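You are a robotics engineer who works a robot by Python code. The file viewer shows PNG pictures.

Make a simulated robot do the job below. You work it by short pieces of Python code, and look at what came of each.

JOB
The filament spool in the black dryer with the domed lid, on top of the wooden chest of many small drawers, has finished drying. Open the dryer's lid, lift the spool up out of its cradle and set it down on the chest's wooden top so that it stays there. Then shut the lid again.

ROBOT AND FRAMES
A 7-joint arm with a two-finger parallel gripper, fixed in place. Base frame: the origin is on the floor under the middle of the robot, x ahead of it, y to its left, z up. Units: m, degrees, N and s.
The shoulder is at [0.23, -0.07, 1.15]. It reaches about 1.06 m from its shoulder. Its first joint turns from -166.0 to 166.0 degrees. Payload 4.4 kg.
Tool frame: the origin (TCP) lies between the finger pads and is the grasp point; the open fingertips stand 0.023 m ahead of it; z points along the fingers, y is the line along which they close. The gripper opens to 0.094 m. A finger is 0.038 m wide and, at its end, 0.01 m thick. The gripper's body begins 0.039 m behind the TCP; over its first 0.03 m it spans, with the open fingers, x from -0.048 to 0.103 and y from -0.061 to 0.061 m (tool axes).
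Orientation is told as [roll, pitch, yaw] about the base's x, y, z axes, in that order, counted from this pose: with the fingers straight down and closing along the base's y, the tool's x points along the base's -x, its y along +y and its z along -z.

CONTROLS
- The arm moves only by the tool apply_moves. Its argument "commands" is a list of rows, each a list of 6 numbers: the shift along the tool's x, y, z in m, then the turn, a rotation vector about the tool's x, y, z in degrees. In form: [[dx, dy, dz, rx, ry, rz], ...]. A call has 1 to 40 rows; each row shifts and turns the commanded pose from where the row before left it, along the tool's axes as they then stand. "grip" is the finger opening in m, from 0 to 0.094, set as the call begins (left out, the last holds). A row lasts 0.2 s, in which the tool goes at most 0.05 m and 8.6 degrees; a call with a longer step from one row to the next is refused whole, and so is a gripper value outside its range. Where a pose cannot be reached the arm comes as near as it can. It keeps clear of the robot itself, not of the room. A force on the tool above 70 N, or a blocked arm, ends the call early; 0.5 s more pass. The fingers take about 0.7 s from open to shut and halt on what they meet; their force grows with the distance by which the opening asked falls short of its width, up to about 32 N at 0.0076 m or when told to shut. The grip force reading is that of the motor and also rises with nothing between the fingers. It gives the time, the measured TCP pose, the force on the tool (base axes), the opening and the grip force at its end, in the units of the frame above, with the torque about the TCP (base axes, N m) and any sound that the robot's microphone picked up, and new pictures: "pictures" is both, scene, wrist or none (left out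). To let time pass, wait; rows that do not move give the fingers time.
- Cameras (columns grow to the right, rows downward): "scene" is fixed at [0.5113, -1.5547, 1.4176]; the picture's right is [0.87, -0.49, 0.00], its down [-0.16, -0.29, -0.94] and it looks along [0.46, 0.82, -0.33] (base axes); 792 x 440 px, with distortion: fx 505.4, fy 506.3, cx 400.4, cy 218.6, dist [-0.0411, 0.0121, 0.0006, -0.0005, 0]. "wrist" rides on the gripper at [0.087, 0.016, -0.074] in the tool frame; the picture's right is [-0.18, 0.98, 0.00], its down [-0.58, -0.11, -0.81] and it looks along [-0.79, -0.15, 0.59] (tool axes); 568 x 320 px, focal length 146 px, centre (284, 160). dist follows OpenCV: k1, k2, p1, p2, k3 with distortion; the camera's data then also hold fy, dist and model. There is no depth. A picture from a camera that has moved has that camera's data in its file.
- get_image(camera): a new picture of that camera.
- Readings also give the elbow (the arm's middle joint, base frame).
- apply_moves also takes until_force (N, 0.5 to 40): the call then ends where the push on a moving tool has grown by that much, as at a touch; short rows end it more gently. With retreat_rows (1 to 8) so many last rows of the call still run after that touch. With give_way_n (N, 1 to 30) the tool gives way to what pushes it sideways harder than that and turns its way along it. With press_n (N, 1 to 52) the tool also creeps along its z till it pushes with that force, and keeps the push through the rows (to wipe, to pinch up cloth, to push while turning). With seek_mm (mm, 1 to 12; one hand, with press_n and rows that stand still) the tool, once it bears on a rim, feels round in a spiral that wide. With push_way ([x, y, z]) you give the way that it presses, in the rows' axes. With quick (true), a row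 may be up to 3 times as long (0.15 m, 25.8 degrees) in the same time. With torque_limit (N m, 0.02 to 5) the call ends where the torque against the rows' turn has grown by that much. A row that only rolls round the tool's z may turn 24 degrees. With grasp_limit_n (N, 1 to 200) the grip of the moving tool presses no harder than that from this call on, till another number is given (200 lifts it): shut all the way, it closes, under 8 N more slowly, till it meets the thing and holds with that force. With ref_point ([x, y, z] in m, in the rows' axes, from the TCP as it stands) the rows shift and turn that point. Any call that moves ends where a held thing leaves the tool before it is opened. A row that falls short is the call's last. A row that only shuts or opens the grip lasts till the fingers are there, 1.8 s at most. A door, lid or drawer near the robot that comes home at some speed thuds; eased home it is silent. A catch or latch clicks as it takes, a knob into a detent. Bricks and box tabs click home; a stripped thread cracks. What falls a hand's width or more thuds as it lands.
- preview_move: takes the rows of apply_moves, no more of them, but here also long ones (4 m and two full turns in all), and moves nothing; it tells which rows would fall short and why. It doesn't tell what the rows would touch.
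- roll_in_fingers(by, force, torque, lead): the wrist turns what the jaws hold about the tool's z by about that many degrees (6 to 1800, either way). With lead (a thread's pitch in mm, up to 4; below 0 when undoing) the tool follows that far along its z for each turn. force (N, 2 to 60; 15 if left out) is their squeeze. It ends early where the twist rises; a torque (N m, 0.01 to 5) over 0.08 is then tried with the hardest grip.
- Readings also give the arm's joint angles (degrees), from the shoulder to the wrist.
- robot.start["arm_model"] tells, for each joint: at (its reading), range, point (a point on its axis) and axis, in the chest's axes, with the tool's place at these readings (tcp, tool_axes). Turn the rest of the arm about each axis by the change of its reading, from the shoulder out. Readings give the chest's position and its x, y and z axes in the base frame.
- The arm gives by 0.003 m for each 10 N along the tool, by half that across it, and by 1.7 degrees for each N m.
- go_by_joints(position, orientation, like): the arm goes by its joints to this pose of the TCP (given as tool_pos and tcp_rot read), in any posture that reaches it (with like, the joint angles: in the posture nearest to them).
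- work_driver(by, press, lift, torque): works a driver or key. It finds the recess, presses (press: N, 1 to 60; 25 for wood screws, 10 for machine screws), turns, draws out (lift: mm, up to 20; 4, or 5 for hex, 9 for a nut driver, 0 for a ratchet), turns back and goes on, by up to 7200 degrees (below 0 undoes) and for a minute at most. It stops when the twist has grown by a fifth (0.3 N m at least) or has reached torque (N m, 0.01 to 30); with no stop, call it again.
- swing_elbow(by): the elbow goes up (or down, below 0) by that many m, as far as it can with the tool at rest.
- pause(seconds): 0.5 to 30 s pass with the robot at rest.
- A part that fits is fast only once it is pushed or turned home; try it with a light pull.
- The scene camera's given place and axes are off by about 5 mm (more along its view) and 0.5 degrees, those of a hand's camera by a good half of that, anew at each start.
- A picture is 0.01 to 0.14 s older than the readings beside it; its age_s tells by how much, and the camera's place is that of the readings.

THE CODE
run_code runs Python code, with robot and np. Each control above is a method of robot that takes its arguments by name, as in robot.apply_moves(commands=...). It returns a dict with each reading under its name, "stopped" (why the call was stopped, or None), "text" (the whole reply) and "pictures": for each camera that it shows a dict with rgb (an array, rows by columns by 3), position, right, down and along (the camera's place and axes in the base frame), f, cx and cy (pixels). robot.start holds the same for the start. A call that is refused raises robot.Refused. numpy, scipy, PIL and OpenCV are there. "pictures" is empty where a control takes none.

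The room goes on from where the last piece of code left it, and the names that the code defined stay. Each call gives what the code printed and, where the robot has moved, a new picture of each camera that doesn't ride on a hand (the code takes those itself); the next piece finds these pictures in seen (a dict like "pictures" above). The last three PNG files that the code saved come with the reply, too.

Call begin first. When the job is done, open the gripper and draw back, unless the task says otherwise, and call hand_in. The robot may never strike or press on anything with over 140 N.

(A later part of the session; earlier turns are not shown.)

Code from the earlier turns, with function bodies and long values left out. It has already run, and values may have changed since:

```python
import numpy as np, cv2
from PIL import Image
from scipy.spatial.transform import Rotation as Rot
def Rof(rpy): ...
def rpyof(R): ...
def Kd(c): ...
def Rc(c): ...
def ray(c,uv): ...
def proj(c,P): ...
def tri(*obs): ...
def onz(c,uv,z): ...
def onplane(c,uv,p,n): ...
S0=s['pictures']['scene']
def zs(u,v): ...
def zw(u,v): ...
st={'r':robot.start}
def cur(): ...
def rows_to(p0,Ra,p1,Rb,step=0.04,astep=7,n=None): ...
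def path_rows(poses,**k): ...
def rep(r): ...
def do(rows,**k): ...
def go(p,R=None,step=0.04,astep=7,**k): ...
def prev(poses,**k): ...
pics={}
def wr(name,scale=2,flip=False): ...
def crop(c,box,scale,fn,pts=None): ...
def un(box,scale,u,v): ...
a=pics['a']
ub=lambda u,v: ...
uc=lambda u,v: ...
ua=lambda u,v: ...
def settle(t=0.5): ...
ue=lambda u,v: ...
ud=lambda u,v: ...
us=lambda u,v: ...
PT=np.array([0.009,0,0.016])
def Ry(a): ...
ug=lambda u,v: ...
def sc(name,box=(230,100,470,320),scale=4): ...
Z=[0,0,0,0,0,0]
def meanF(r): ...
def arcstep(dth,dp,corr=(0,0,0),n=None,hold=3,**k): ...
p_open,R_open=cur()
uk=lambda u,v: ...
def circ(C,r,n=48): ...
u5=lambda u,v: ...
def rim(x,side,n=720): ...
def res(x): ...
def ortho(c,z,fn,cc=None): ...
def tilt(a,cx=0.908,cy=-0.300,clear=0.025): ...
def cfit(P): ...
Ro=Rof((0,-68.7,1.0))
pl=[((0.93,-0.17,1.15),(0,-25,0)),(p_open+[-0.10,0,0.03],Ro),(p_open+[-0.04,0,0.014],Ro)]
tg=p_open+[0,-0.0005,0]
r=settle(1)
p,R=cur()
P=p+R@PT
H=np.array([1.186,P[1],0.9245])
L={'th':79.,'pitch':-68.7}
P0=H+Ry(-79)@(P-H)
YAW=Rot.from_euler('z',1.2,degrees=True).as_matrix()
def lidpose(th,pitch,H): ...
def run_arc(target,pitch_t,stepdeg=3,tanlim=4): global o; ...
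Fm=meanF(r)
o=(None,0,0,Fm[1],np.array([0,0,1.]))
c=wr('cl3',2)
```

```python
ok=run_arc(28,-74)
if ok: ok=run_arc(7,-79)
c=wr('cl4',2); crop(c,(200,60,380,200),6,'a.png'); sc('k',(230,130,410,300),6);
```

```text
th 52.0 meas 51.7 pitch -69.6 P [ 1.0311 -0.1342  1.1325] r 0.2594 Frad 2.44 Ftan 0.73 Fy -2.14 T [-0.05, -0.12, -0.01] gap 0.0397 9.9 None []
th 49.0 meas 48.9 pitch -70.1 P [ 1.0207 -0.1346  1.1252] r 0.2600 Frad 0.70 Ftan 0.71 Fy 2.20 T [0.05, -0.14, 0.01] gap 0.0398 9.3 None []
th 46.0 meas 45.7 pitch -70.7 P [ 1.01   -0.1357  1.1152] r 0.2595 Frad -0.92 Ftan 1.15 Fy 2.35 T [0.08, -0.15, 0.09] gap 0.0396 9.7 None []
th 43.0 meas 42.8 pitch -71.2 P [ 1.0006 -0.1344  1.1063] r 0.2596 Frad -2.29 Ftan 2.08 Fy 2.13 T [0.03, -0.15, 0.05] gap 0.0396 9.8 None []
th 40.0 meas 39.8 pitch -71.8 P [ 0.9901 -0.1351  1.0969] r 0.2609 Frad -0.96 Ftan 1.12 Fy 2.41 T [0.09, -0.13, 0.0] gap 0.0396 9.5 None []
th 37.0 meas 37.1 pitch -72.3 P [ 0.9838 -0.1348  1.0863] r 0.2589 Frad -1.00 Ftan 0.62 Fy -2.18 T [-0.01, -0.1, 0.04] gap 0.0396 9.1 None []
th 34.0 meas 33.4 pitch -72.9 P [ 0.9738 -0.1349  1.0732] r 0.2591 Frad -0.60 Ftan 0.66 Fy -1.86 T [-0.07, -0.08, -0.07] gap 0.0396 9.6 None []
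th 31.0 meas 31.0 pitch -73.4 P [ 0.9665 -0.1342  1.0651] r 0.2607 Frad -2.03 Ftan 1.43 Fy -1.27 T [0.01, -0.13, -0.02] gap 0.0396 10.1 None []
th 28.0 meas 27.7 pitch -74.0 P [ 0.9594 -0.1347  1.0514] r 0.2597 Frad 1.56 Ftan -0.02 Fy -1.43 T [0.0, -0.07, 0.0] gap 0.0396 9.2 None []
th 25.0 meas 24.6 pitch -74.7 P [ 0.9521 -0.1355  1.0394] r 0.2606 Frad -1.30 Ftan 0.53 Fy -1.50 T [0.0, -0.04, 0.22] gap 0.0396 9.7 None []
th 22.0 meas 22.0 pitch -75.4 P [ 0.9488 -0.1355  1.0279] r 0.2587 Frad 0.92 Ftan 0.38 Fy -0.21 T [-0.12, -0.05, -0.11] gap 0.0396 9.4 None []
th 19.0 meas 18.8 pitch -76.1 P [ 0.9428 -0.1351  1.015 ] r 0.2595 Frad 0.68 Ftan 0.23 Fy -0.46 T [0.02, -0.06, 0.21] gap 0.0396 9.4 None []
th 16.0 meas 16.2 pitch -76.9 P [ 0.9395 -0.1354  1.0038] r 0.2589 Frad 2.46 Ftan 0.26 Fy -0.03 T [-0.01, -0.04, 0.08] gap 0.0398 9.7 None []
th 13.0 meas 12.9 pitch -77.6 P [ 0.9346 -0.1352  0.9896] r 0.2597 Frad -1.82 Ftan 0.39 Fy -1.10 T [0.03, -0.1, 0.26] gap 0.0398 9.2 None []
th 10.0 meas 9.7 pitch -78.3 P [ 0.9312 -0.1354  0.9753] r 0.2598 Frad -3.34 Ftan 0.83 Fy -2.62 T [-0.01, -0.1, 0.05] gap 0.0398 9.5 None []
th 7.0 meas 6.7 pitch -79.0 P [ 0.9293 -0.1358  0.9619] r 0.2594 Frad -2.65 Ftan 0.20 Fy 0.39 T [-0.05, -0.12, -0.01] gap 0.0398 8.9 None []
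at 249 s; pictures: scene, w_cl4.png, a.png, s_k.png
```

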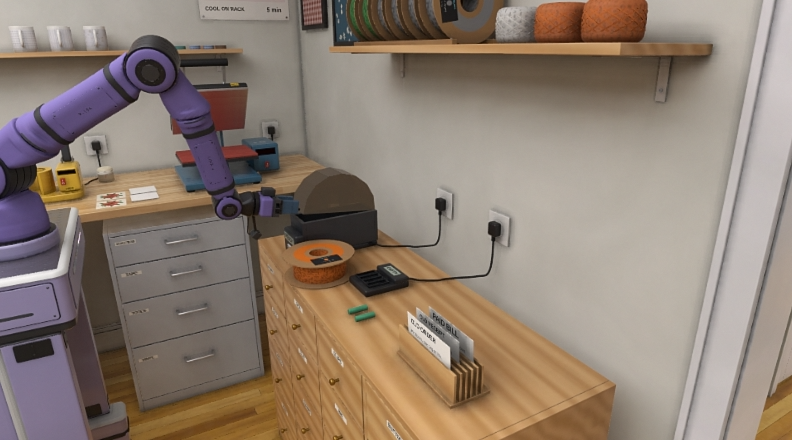

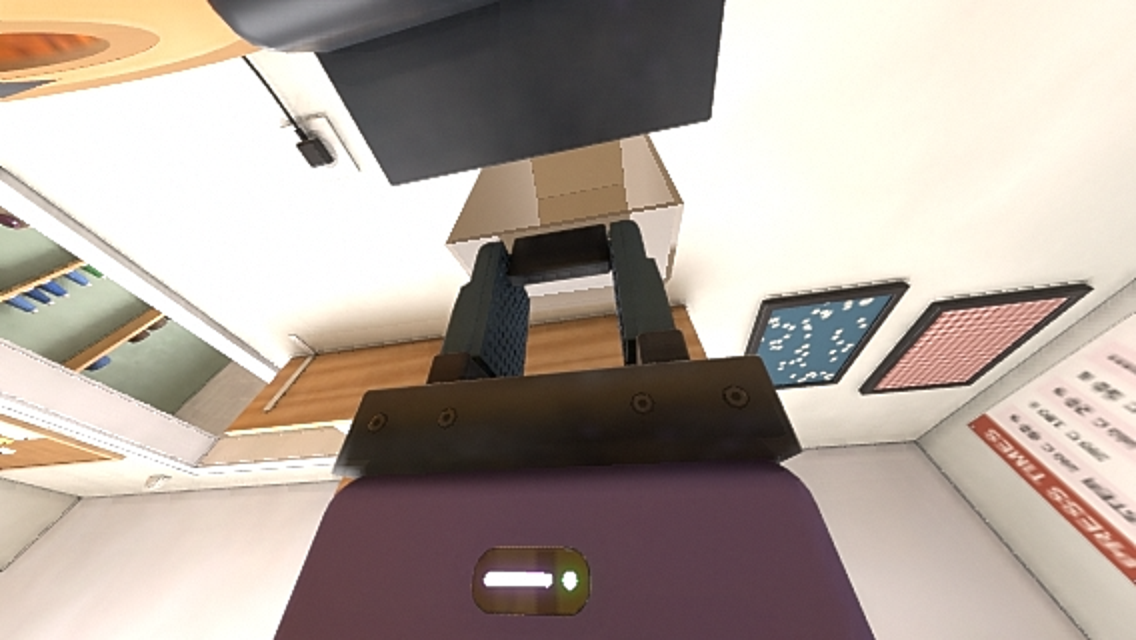

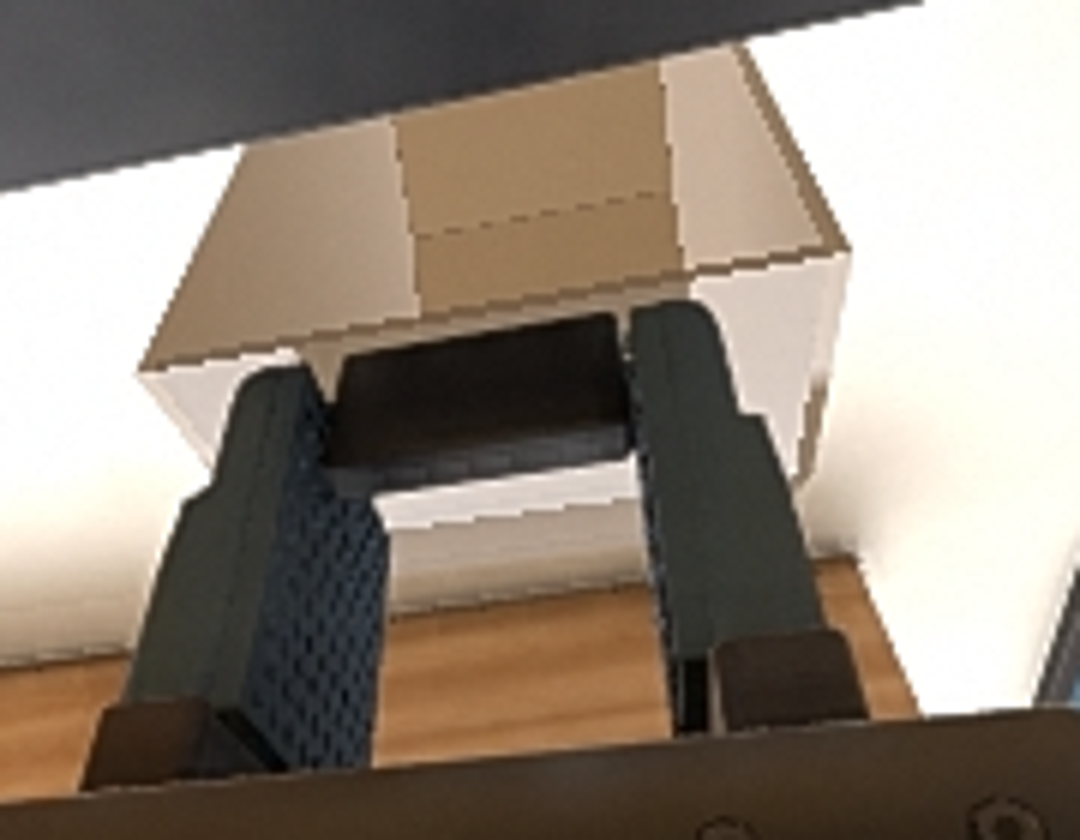

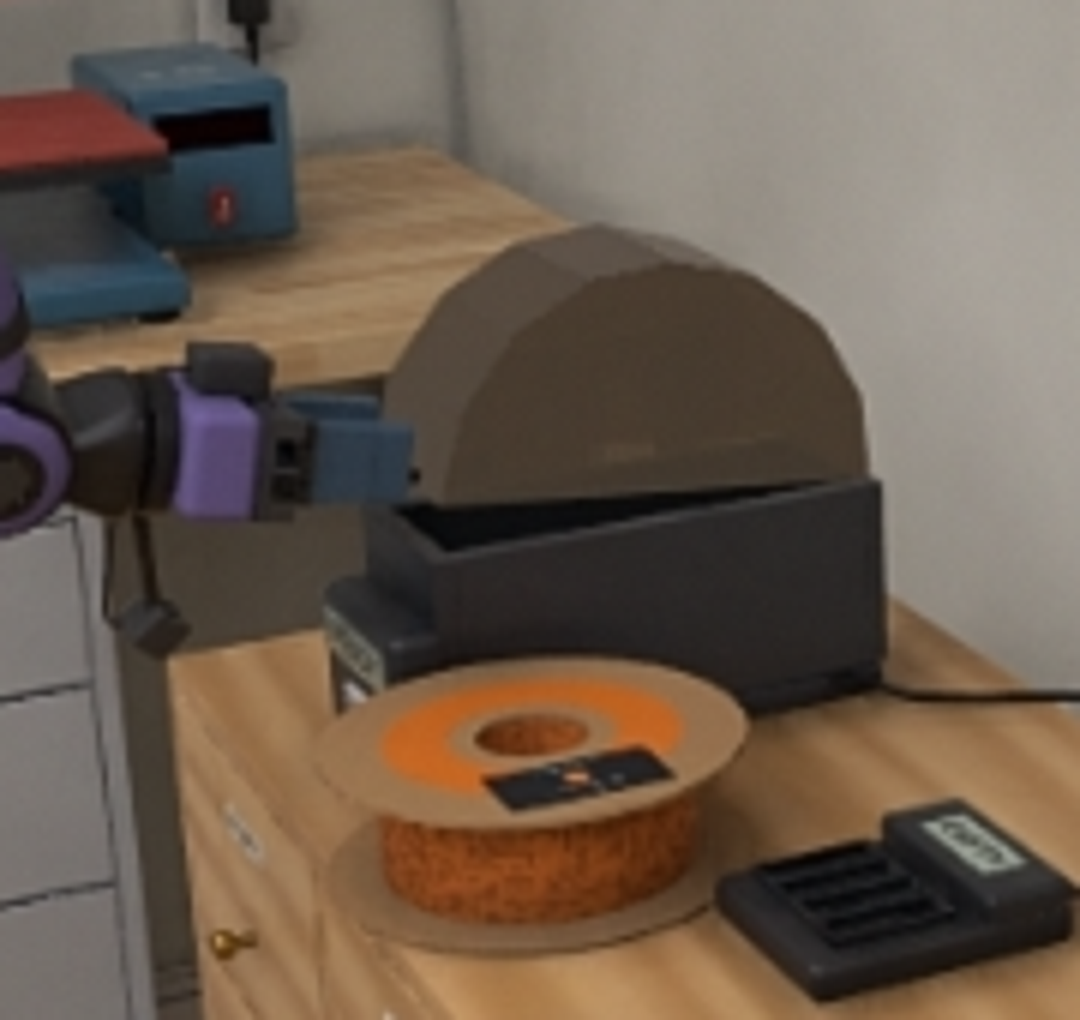

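```python
ok=run_arc(2.5,-80,stepdeg=2.3)
for i in range(8):
    corr=np.clip(0.00015*o[1],-0.001,0.001)*o[4]
    o=arcstep(-0.7,0,corr,n=3,until_force=5)
    if o[0] or o[2]>3: break
c=wr('cl5',2); crop(c,(200,60,380,200),6,'a.png'); sc('k',(230,130,410,300),6);
```

```text
th 4.7 meas 4.6 pitch -79.5 P [ 0.9277 -0.1361  0.9525] r 0.2598 Frad -0.53 Ftan 0.15 Fy 2.23 T [0.0, -0.16, 0.09] gap 0.0398 8.9 None []
th 2.5 meas 2.3 pitch -80.0 P [ 0.9271 -0.1352  0.9421] r 0.2595 Frad 1.52 Ftan -0.40 Fy 0.72 T [0.07, -0.05, 0.16] gap 0.0398 9.2 None []
th 1.8 meas 1.6 pitch -80.0 P [ 0.927  -0.1342  0.939 ] r 0.2594 Frad 0.88 Ftan 0.26 Fy 0.21 T [0.03, -0.13, -0.03] gap 0.0398 9.1 None []
th 1.1 meas 0.9 pitch -80.0 P [ 0.9268 -0.1362  0.9359] r 0.2595 Frad -0.12 Ftan 0.36 Fy 2.61 T [0.04, -0.12, 0.08] gap 0.0398 9.8 None []
th 0.4 meas 0.9 pitch -80.0 P [ 0.9263 -0.1361  0.9356] r 0.2600 Frad -0.57 Ftan 1.01 Fy 1.40 T [0.01, 0.02, 0.18] gap 0.0399 9.7 stopped in row 3: the force on the tool changed by as much as was asked; the commanded pose now lies on the row's line, as far along as the tool got ["stopped in row 3: the force on the tool changed by as much as was asked; the commanded pose now lies on the row's line, as far along as the tool got"]
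at 257 s; pictures: scene, w_cl5.png, a.png, s_k.png
```

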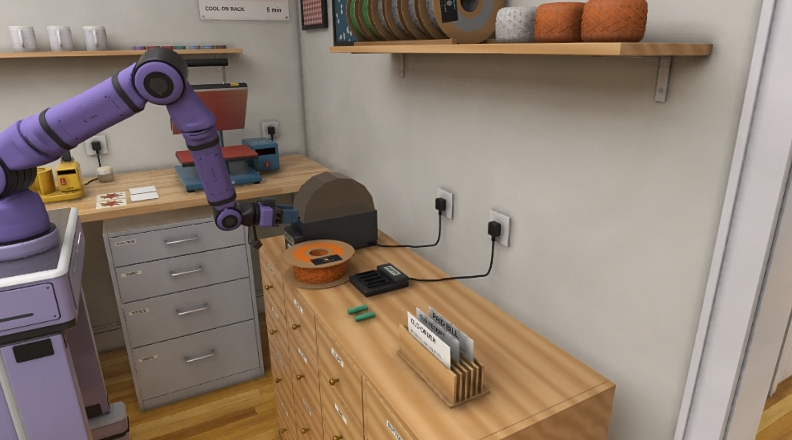

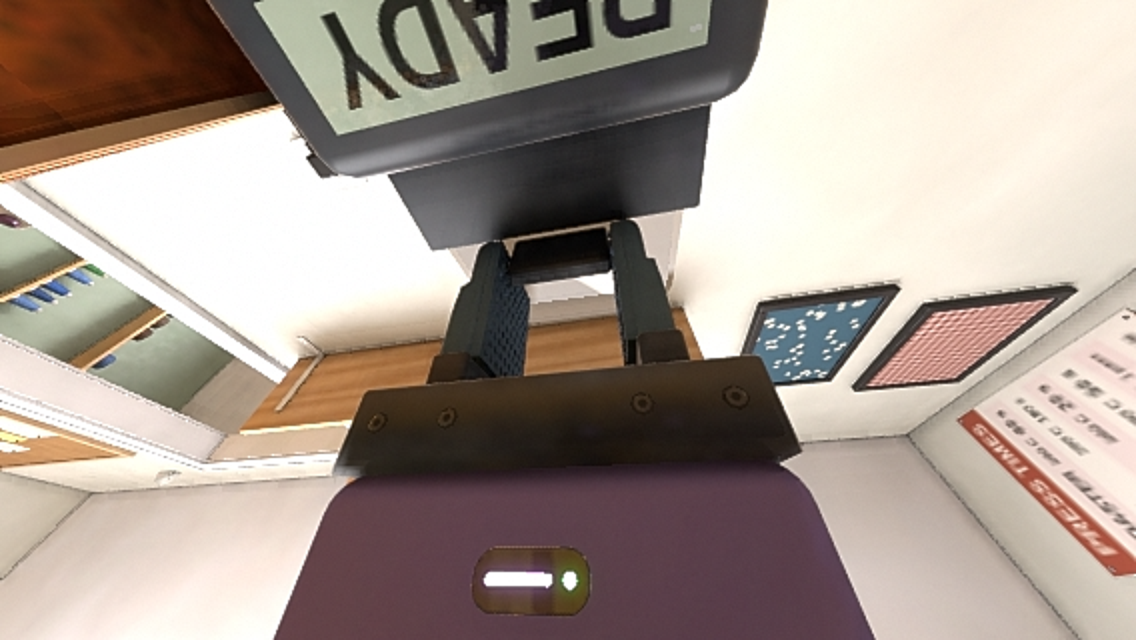

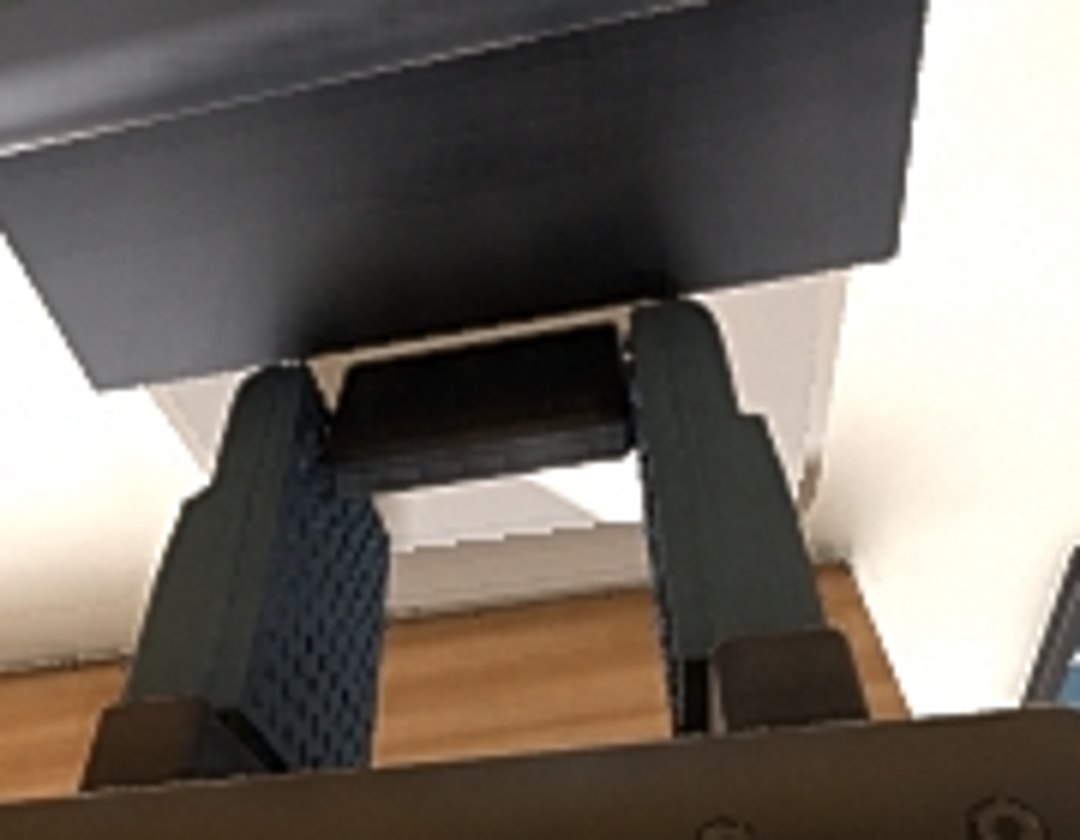

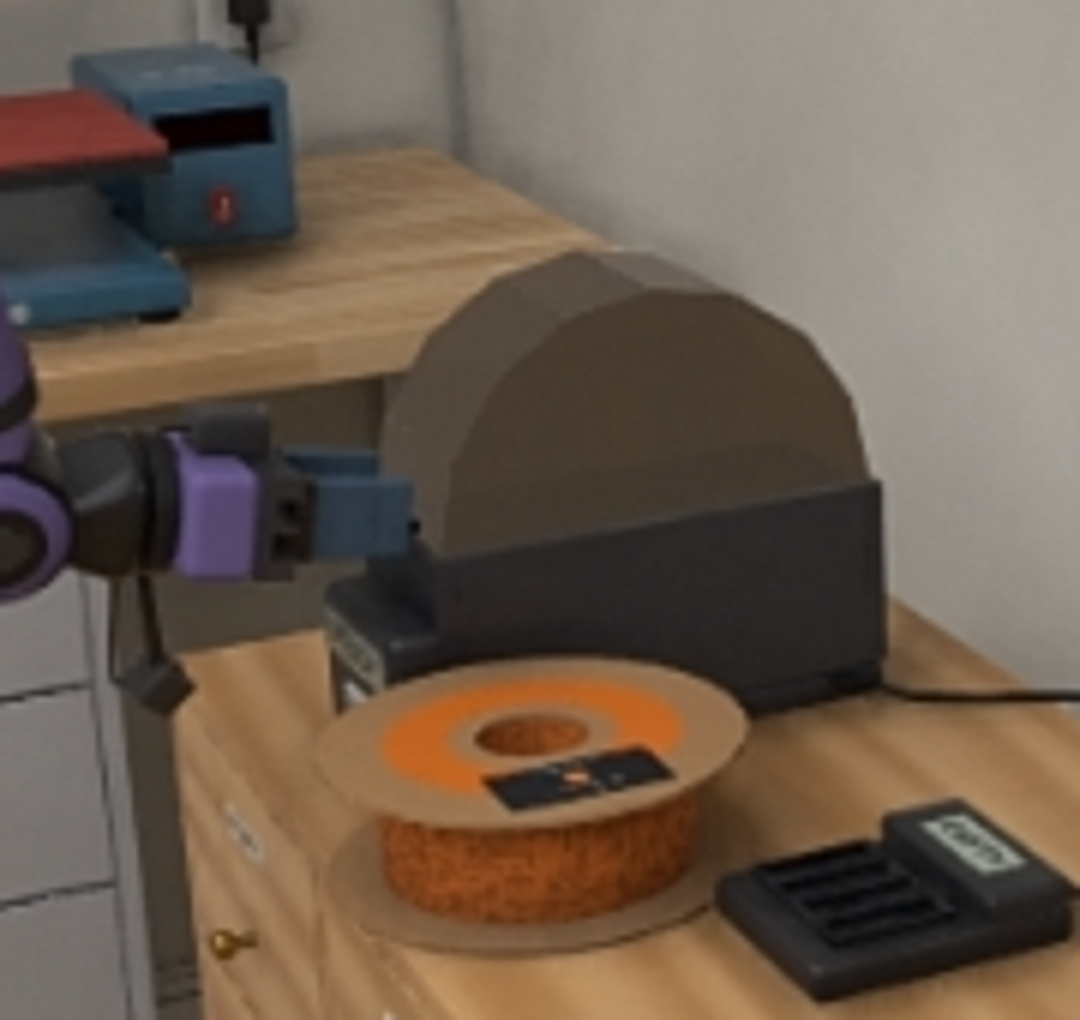

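```python
do([Z]*3,grip=0.06)
p,R=cur()
go(p+[-0.06,0,0.015],None,step=0.01)
go((0.76,-0.13,1.08),(0,-35,0),step=0.03,astep=5,grip=0.094,grasp_limit_n=200)
go((0.80,-0.132,1.0807),(0,0,0),step=0.03,astep=5); settle()
c=wr('end',2)
s_a=sc('e1')
go((0.66,-0.08,1.22),(0,0,0)); settle(10)
s_b=sc('e2')
Image.fromarray(np.hstack([np.array(Image.fromarray(x['rgb'][160:330,250:420]).resize((850,850),Image.BICUBIC)) for x in (S0,s_b)])).save('a.png')
print('spool diff',np.abs(s_a['rgb'][235:295,280:360].astype(float)-s_b['rgb'][235:295,280:360]).mean())
Image.fromarray(np.hstack([np.array(Image.fromarray(x['rgb'][60:190,200:350]).resize((900,780),Image.BICUBIC)) for x in (a,c)])).save('b.png')
```

```text
{'stopped': None, 't': 258.3, 'tool_pos': [0.912, -0.1366, 0.9475], 'tcp_rot': [0.9, -80.1, -0.1], 'ft_force': [-0.4, 0.4, 0.2], 'wrist_torque': [0.01, 0.02, -0.03], 'finger_gap': 0.0599, 'grasp_force': 0.0, 'joint angles': [26.4, 58.6, 22.4, 115.9, -11.6, -68.5, -17.2], 'elbow': [0.6138, -0.2433, 1.3645]}
  TEXT: ['mean force: [0.14, 0.61, 0.23]', "joints allow a turn about the tool's z of: [280.0, -270.0]"]
{'stopped': None, 't': 260.2, 'tool_pos': [0.8522, -0.1369, 0.9595], 'tcp_rot': [0.9, -80.1, -0.1], 'ft_force': [0.2, -0.5, 0.0], 'wrist_torque': [0.0, -0.01, -0.01], 'finger_gap': 0.0599, 'grasp_force': 0.1, 'joint angles': [28.2, 55.4, 21.9, 125.5, -12.5, -74.8, -17.3], 'elbow': [0.5948, -0.2454, 1.3821]}
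  TEXT: ["joints allow a turn about the tool's z of: [280.0, -270.0]"]
{'stopped': None, 't': 263.2, 'tool_pos': [0.7593, -0.1304, 1.0804], 'tcp_rot': [0.4, -35.1, 0.0], 'ft_force': [-0.3, 0.5, -0.8], 'wrist_torque': [-0.03, 0.01, -0.02], 'finger_gap': 0.0938, 'grasp_force': 0.1, 'joint angles': [24.1, 21.2, 18.2, 131.9, 7.0, -6.9, -16.5], 'elbow': [0.4227, -0.1436, 1.5714]}
  TEXT: ["joints allow a turn about the tool's z of: [270.0, -260.0]"]
{'stopped': None, 't': 265.4, 'tool_pos': [0.802, -0.1297, 1.08], 'tcp_rot': [-0.1, 0.2, -0.1], 'ft_force': [0.9, 0.6, 0.8], 'wrist_torque': [0.03, 0.02, 0.01], 'finger_gap': 0.0938, 'grasp_force': 0.1, 'joint angles': [1.3, 29.3, -6.2, 108.5, 4.2, 42.5, -9.7], 'elbow': [0.4925, -0.0815, 1.5364]}
  TEXT: ["joints allow a turn about the tool's z of: [230.0, -220.0]"]
{'stopped': None, 't': 265.9, 'tool_pos': [0.8019, -0.1298, 1.0799], 'tcp_rot': [-0.1, 0.2, -0.1], 'ft_force': [-0.4, -0.4, -0.7], 'wrist_torque': [-0.01, 0.01, 0.01], 'finger_gap': 0.0938, 'grasp_force': 0.0, 'joint angles': [1.3, 29.3, -6.2, 108.5, 4.2, 42.5, -9.7], 'elbow': [0.4925, -0.0815, 1.5364]}
  TEXT: ['mean force: [-0.04, -0.33, 0.21]']
{'stopped': None, 't': 267.5, 'tool_pos': [0.6567, -0.0792, 1.2184], 'tcp_rot': [-0.1, 0.0, -0.1], 'ft_force': [-0.1, 0.6, -0.7], 'wrist_torque': [0.0, -0.03, 0.05], 'finger_gap': 0.0938, 'grasp_force': 0.0, 'joint angles': [-4.6, 3.5, -5.9, 123.6, 0.2, 52.7, -1.3], 'elbow': [0.2989, -0.0686, 1.6152]}
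  TEXT: ["joints allow a turn about the tool's z of: [170.0, -170.0]"]
{'stopped': None, 't': 277.5, 'tool_pos': [0.6572, -0.0795, 1.2184], 'tcp_rot': [-0.1, 0.0, -0.1], 'ft_force': [-0.2, 0.0, 0.8], 'wrist_torque': [0.0, 0.01, -0.03], 'finger_gap': 0.0938, 'grasp_force': 0.0, 'joint angles': [-4.6, 3.6, -5.9, 123.5, 0.2, 52.8, -1.4], 'elbow': [0.3019, -0.069, 1.6134]}
  TEXT: ['mean force: [0.0, 0.05, 0.0]']
spool diff 1.3796527777777778
at 278 s; pictures: scene, s_e2.png, a.png, b.png
```

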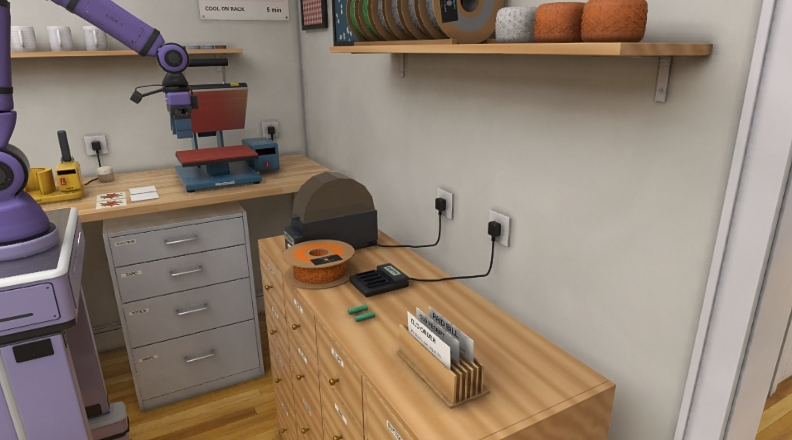

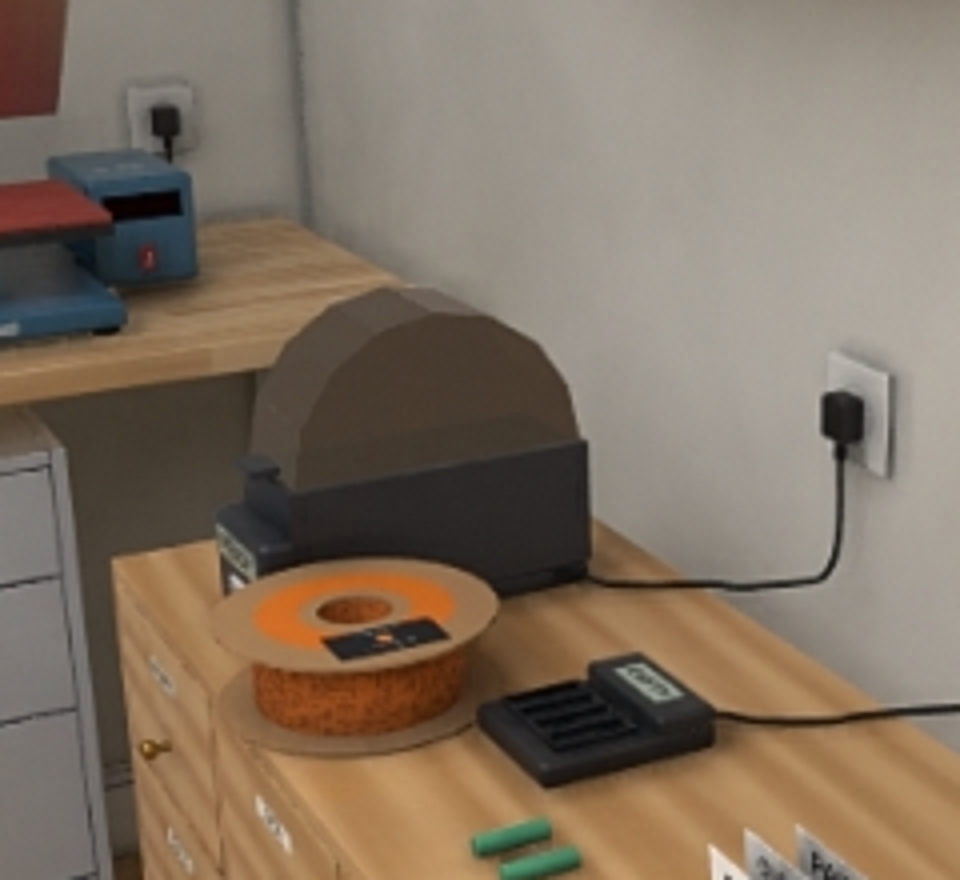

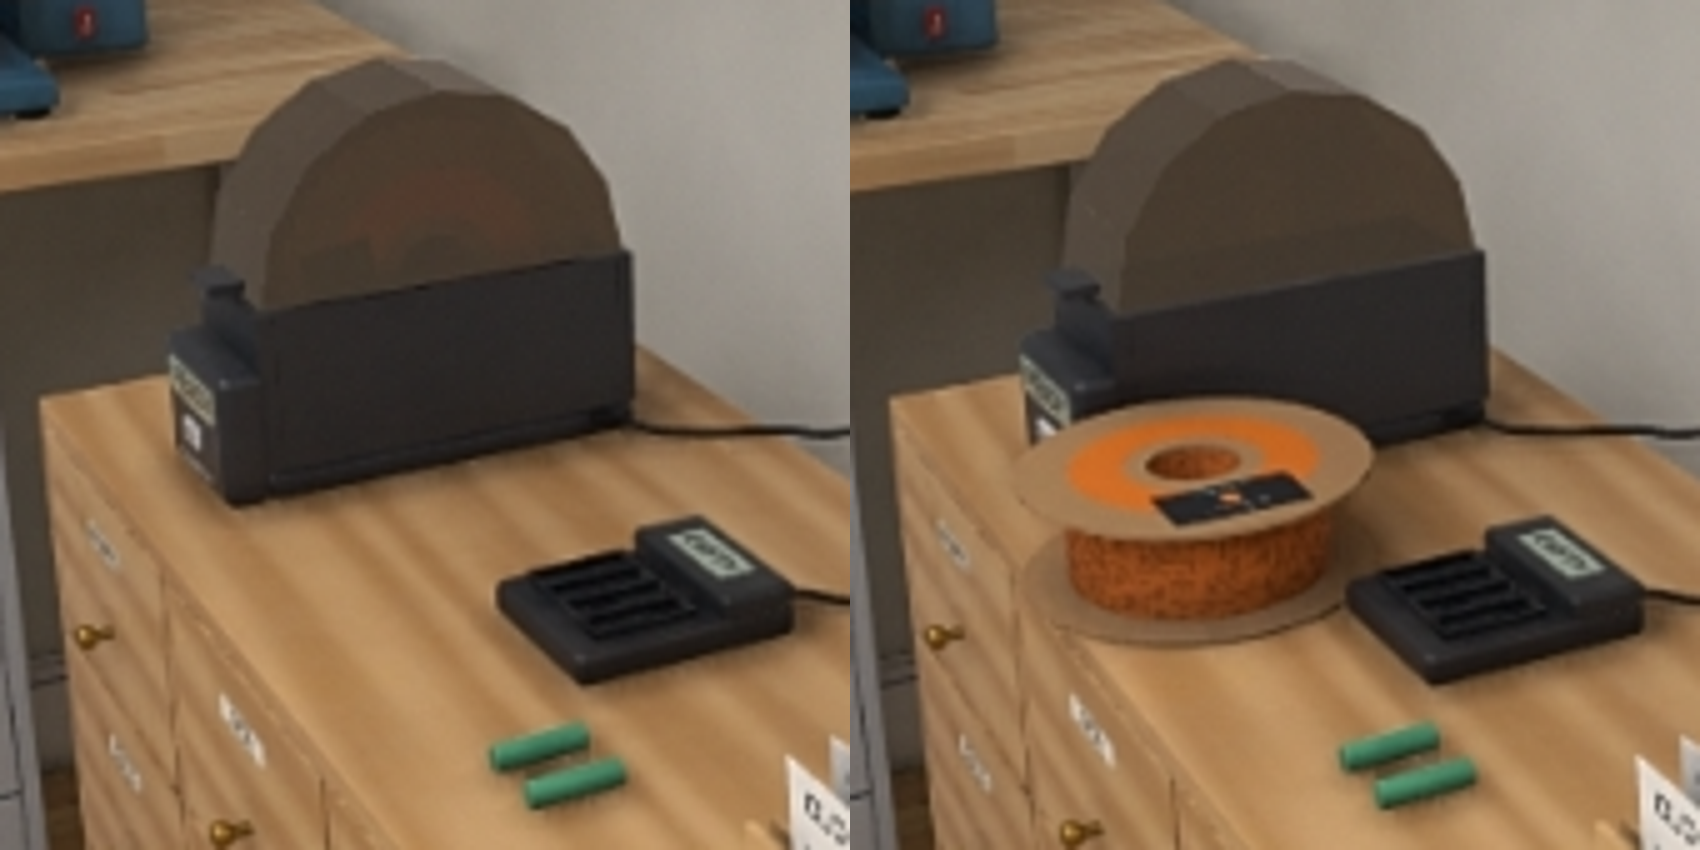

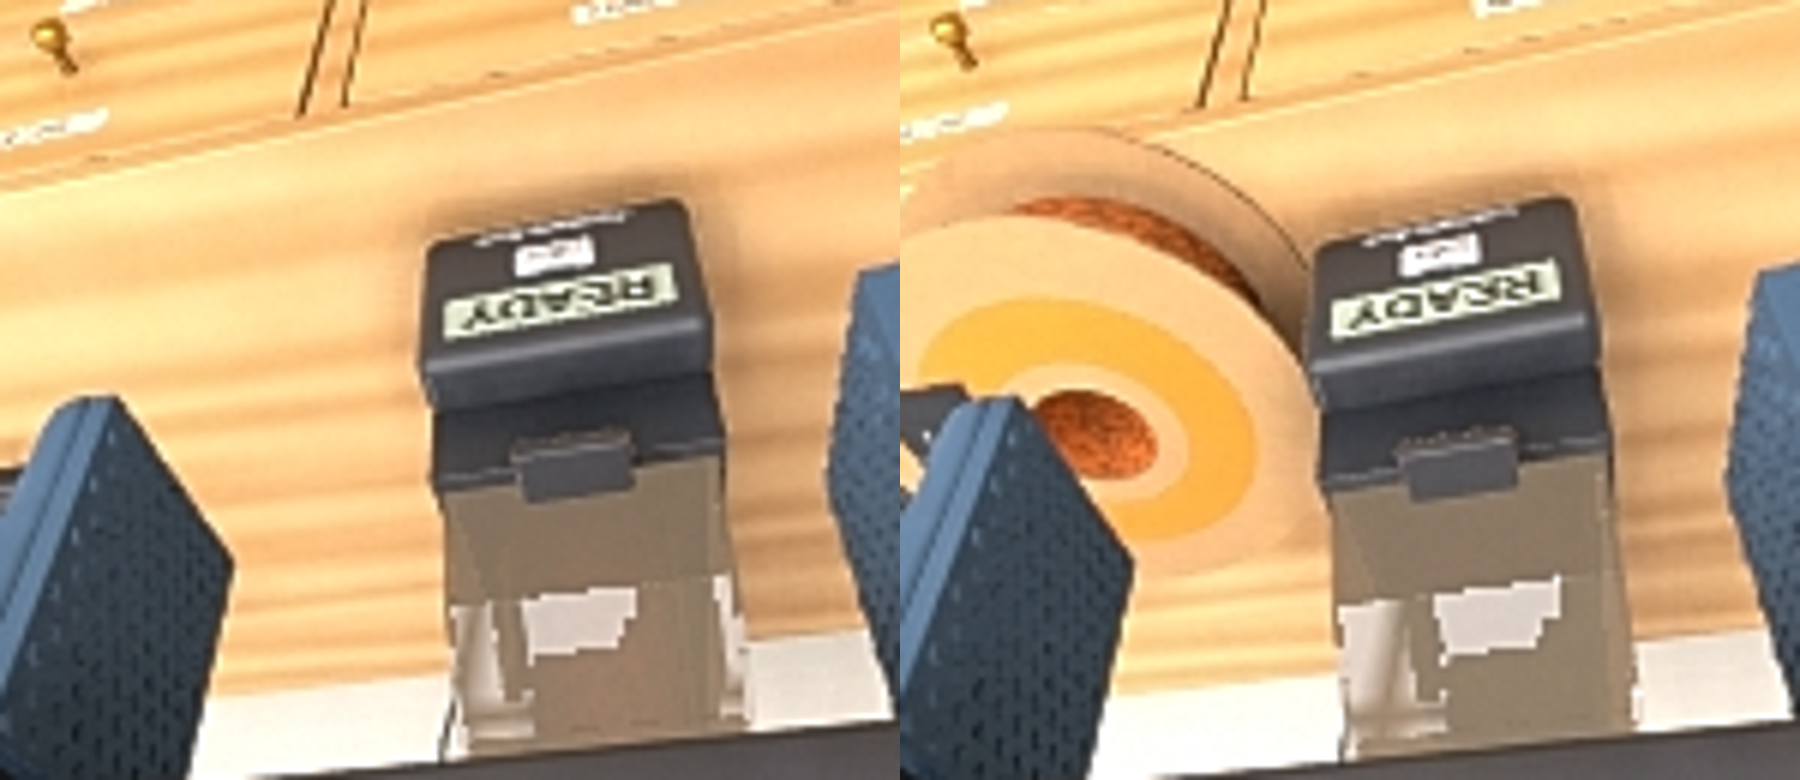

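Request:
hand_in()

```text
Handed in.
```

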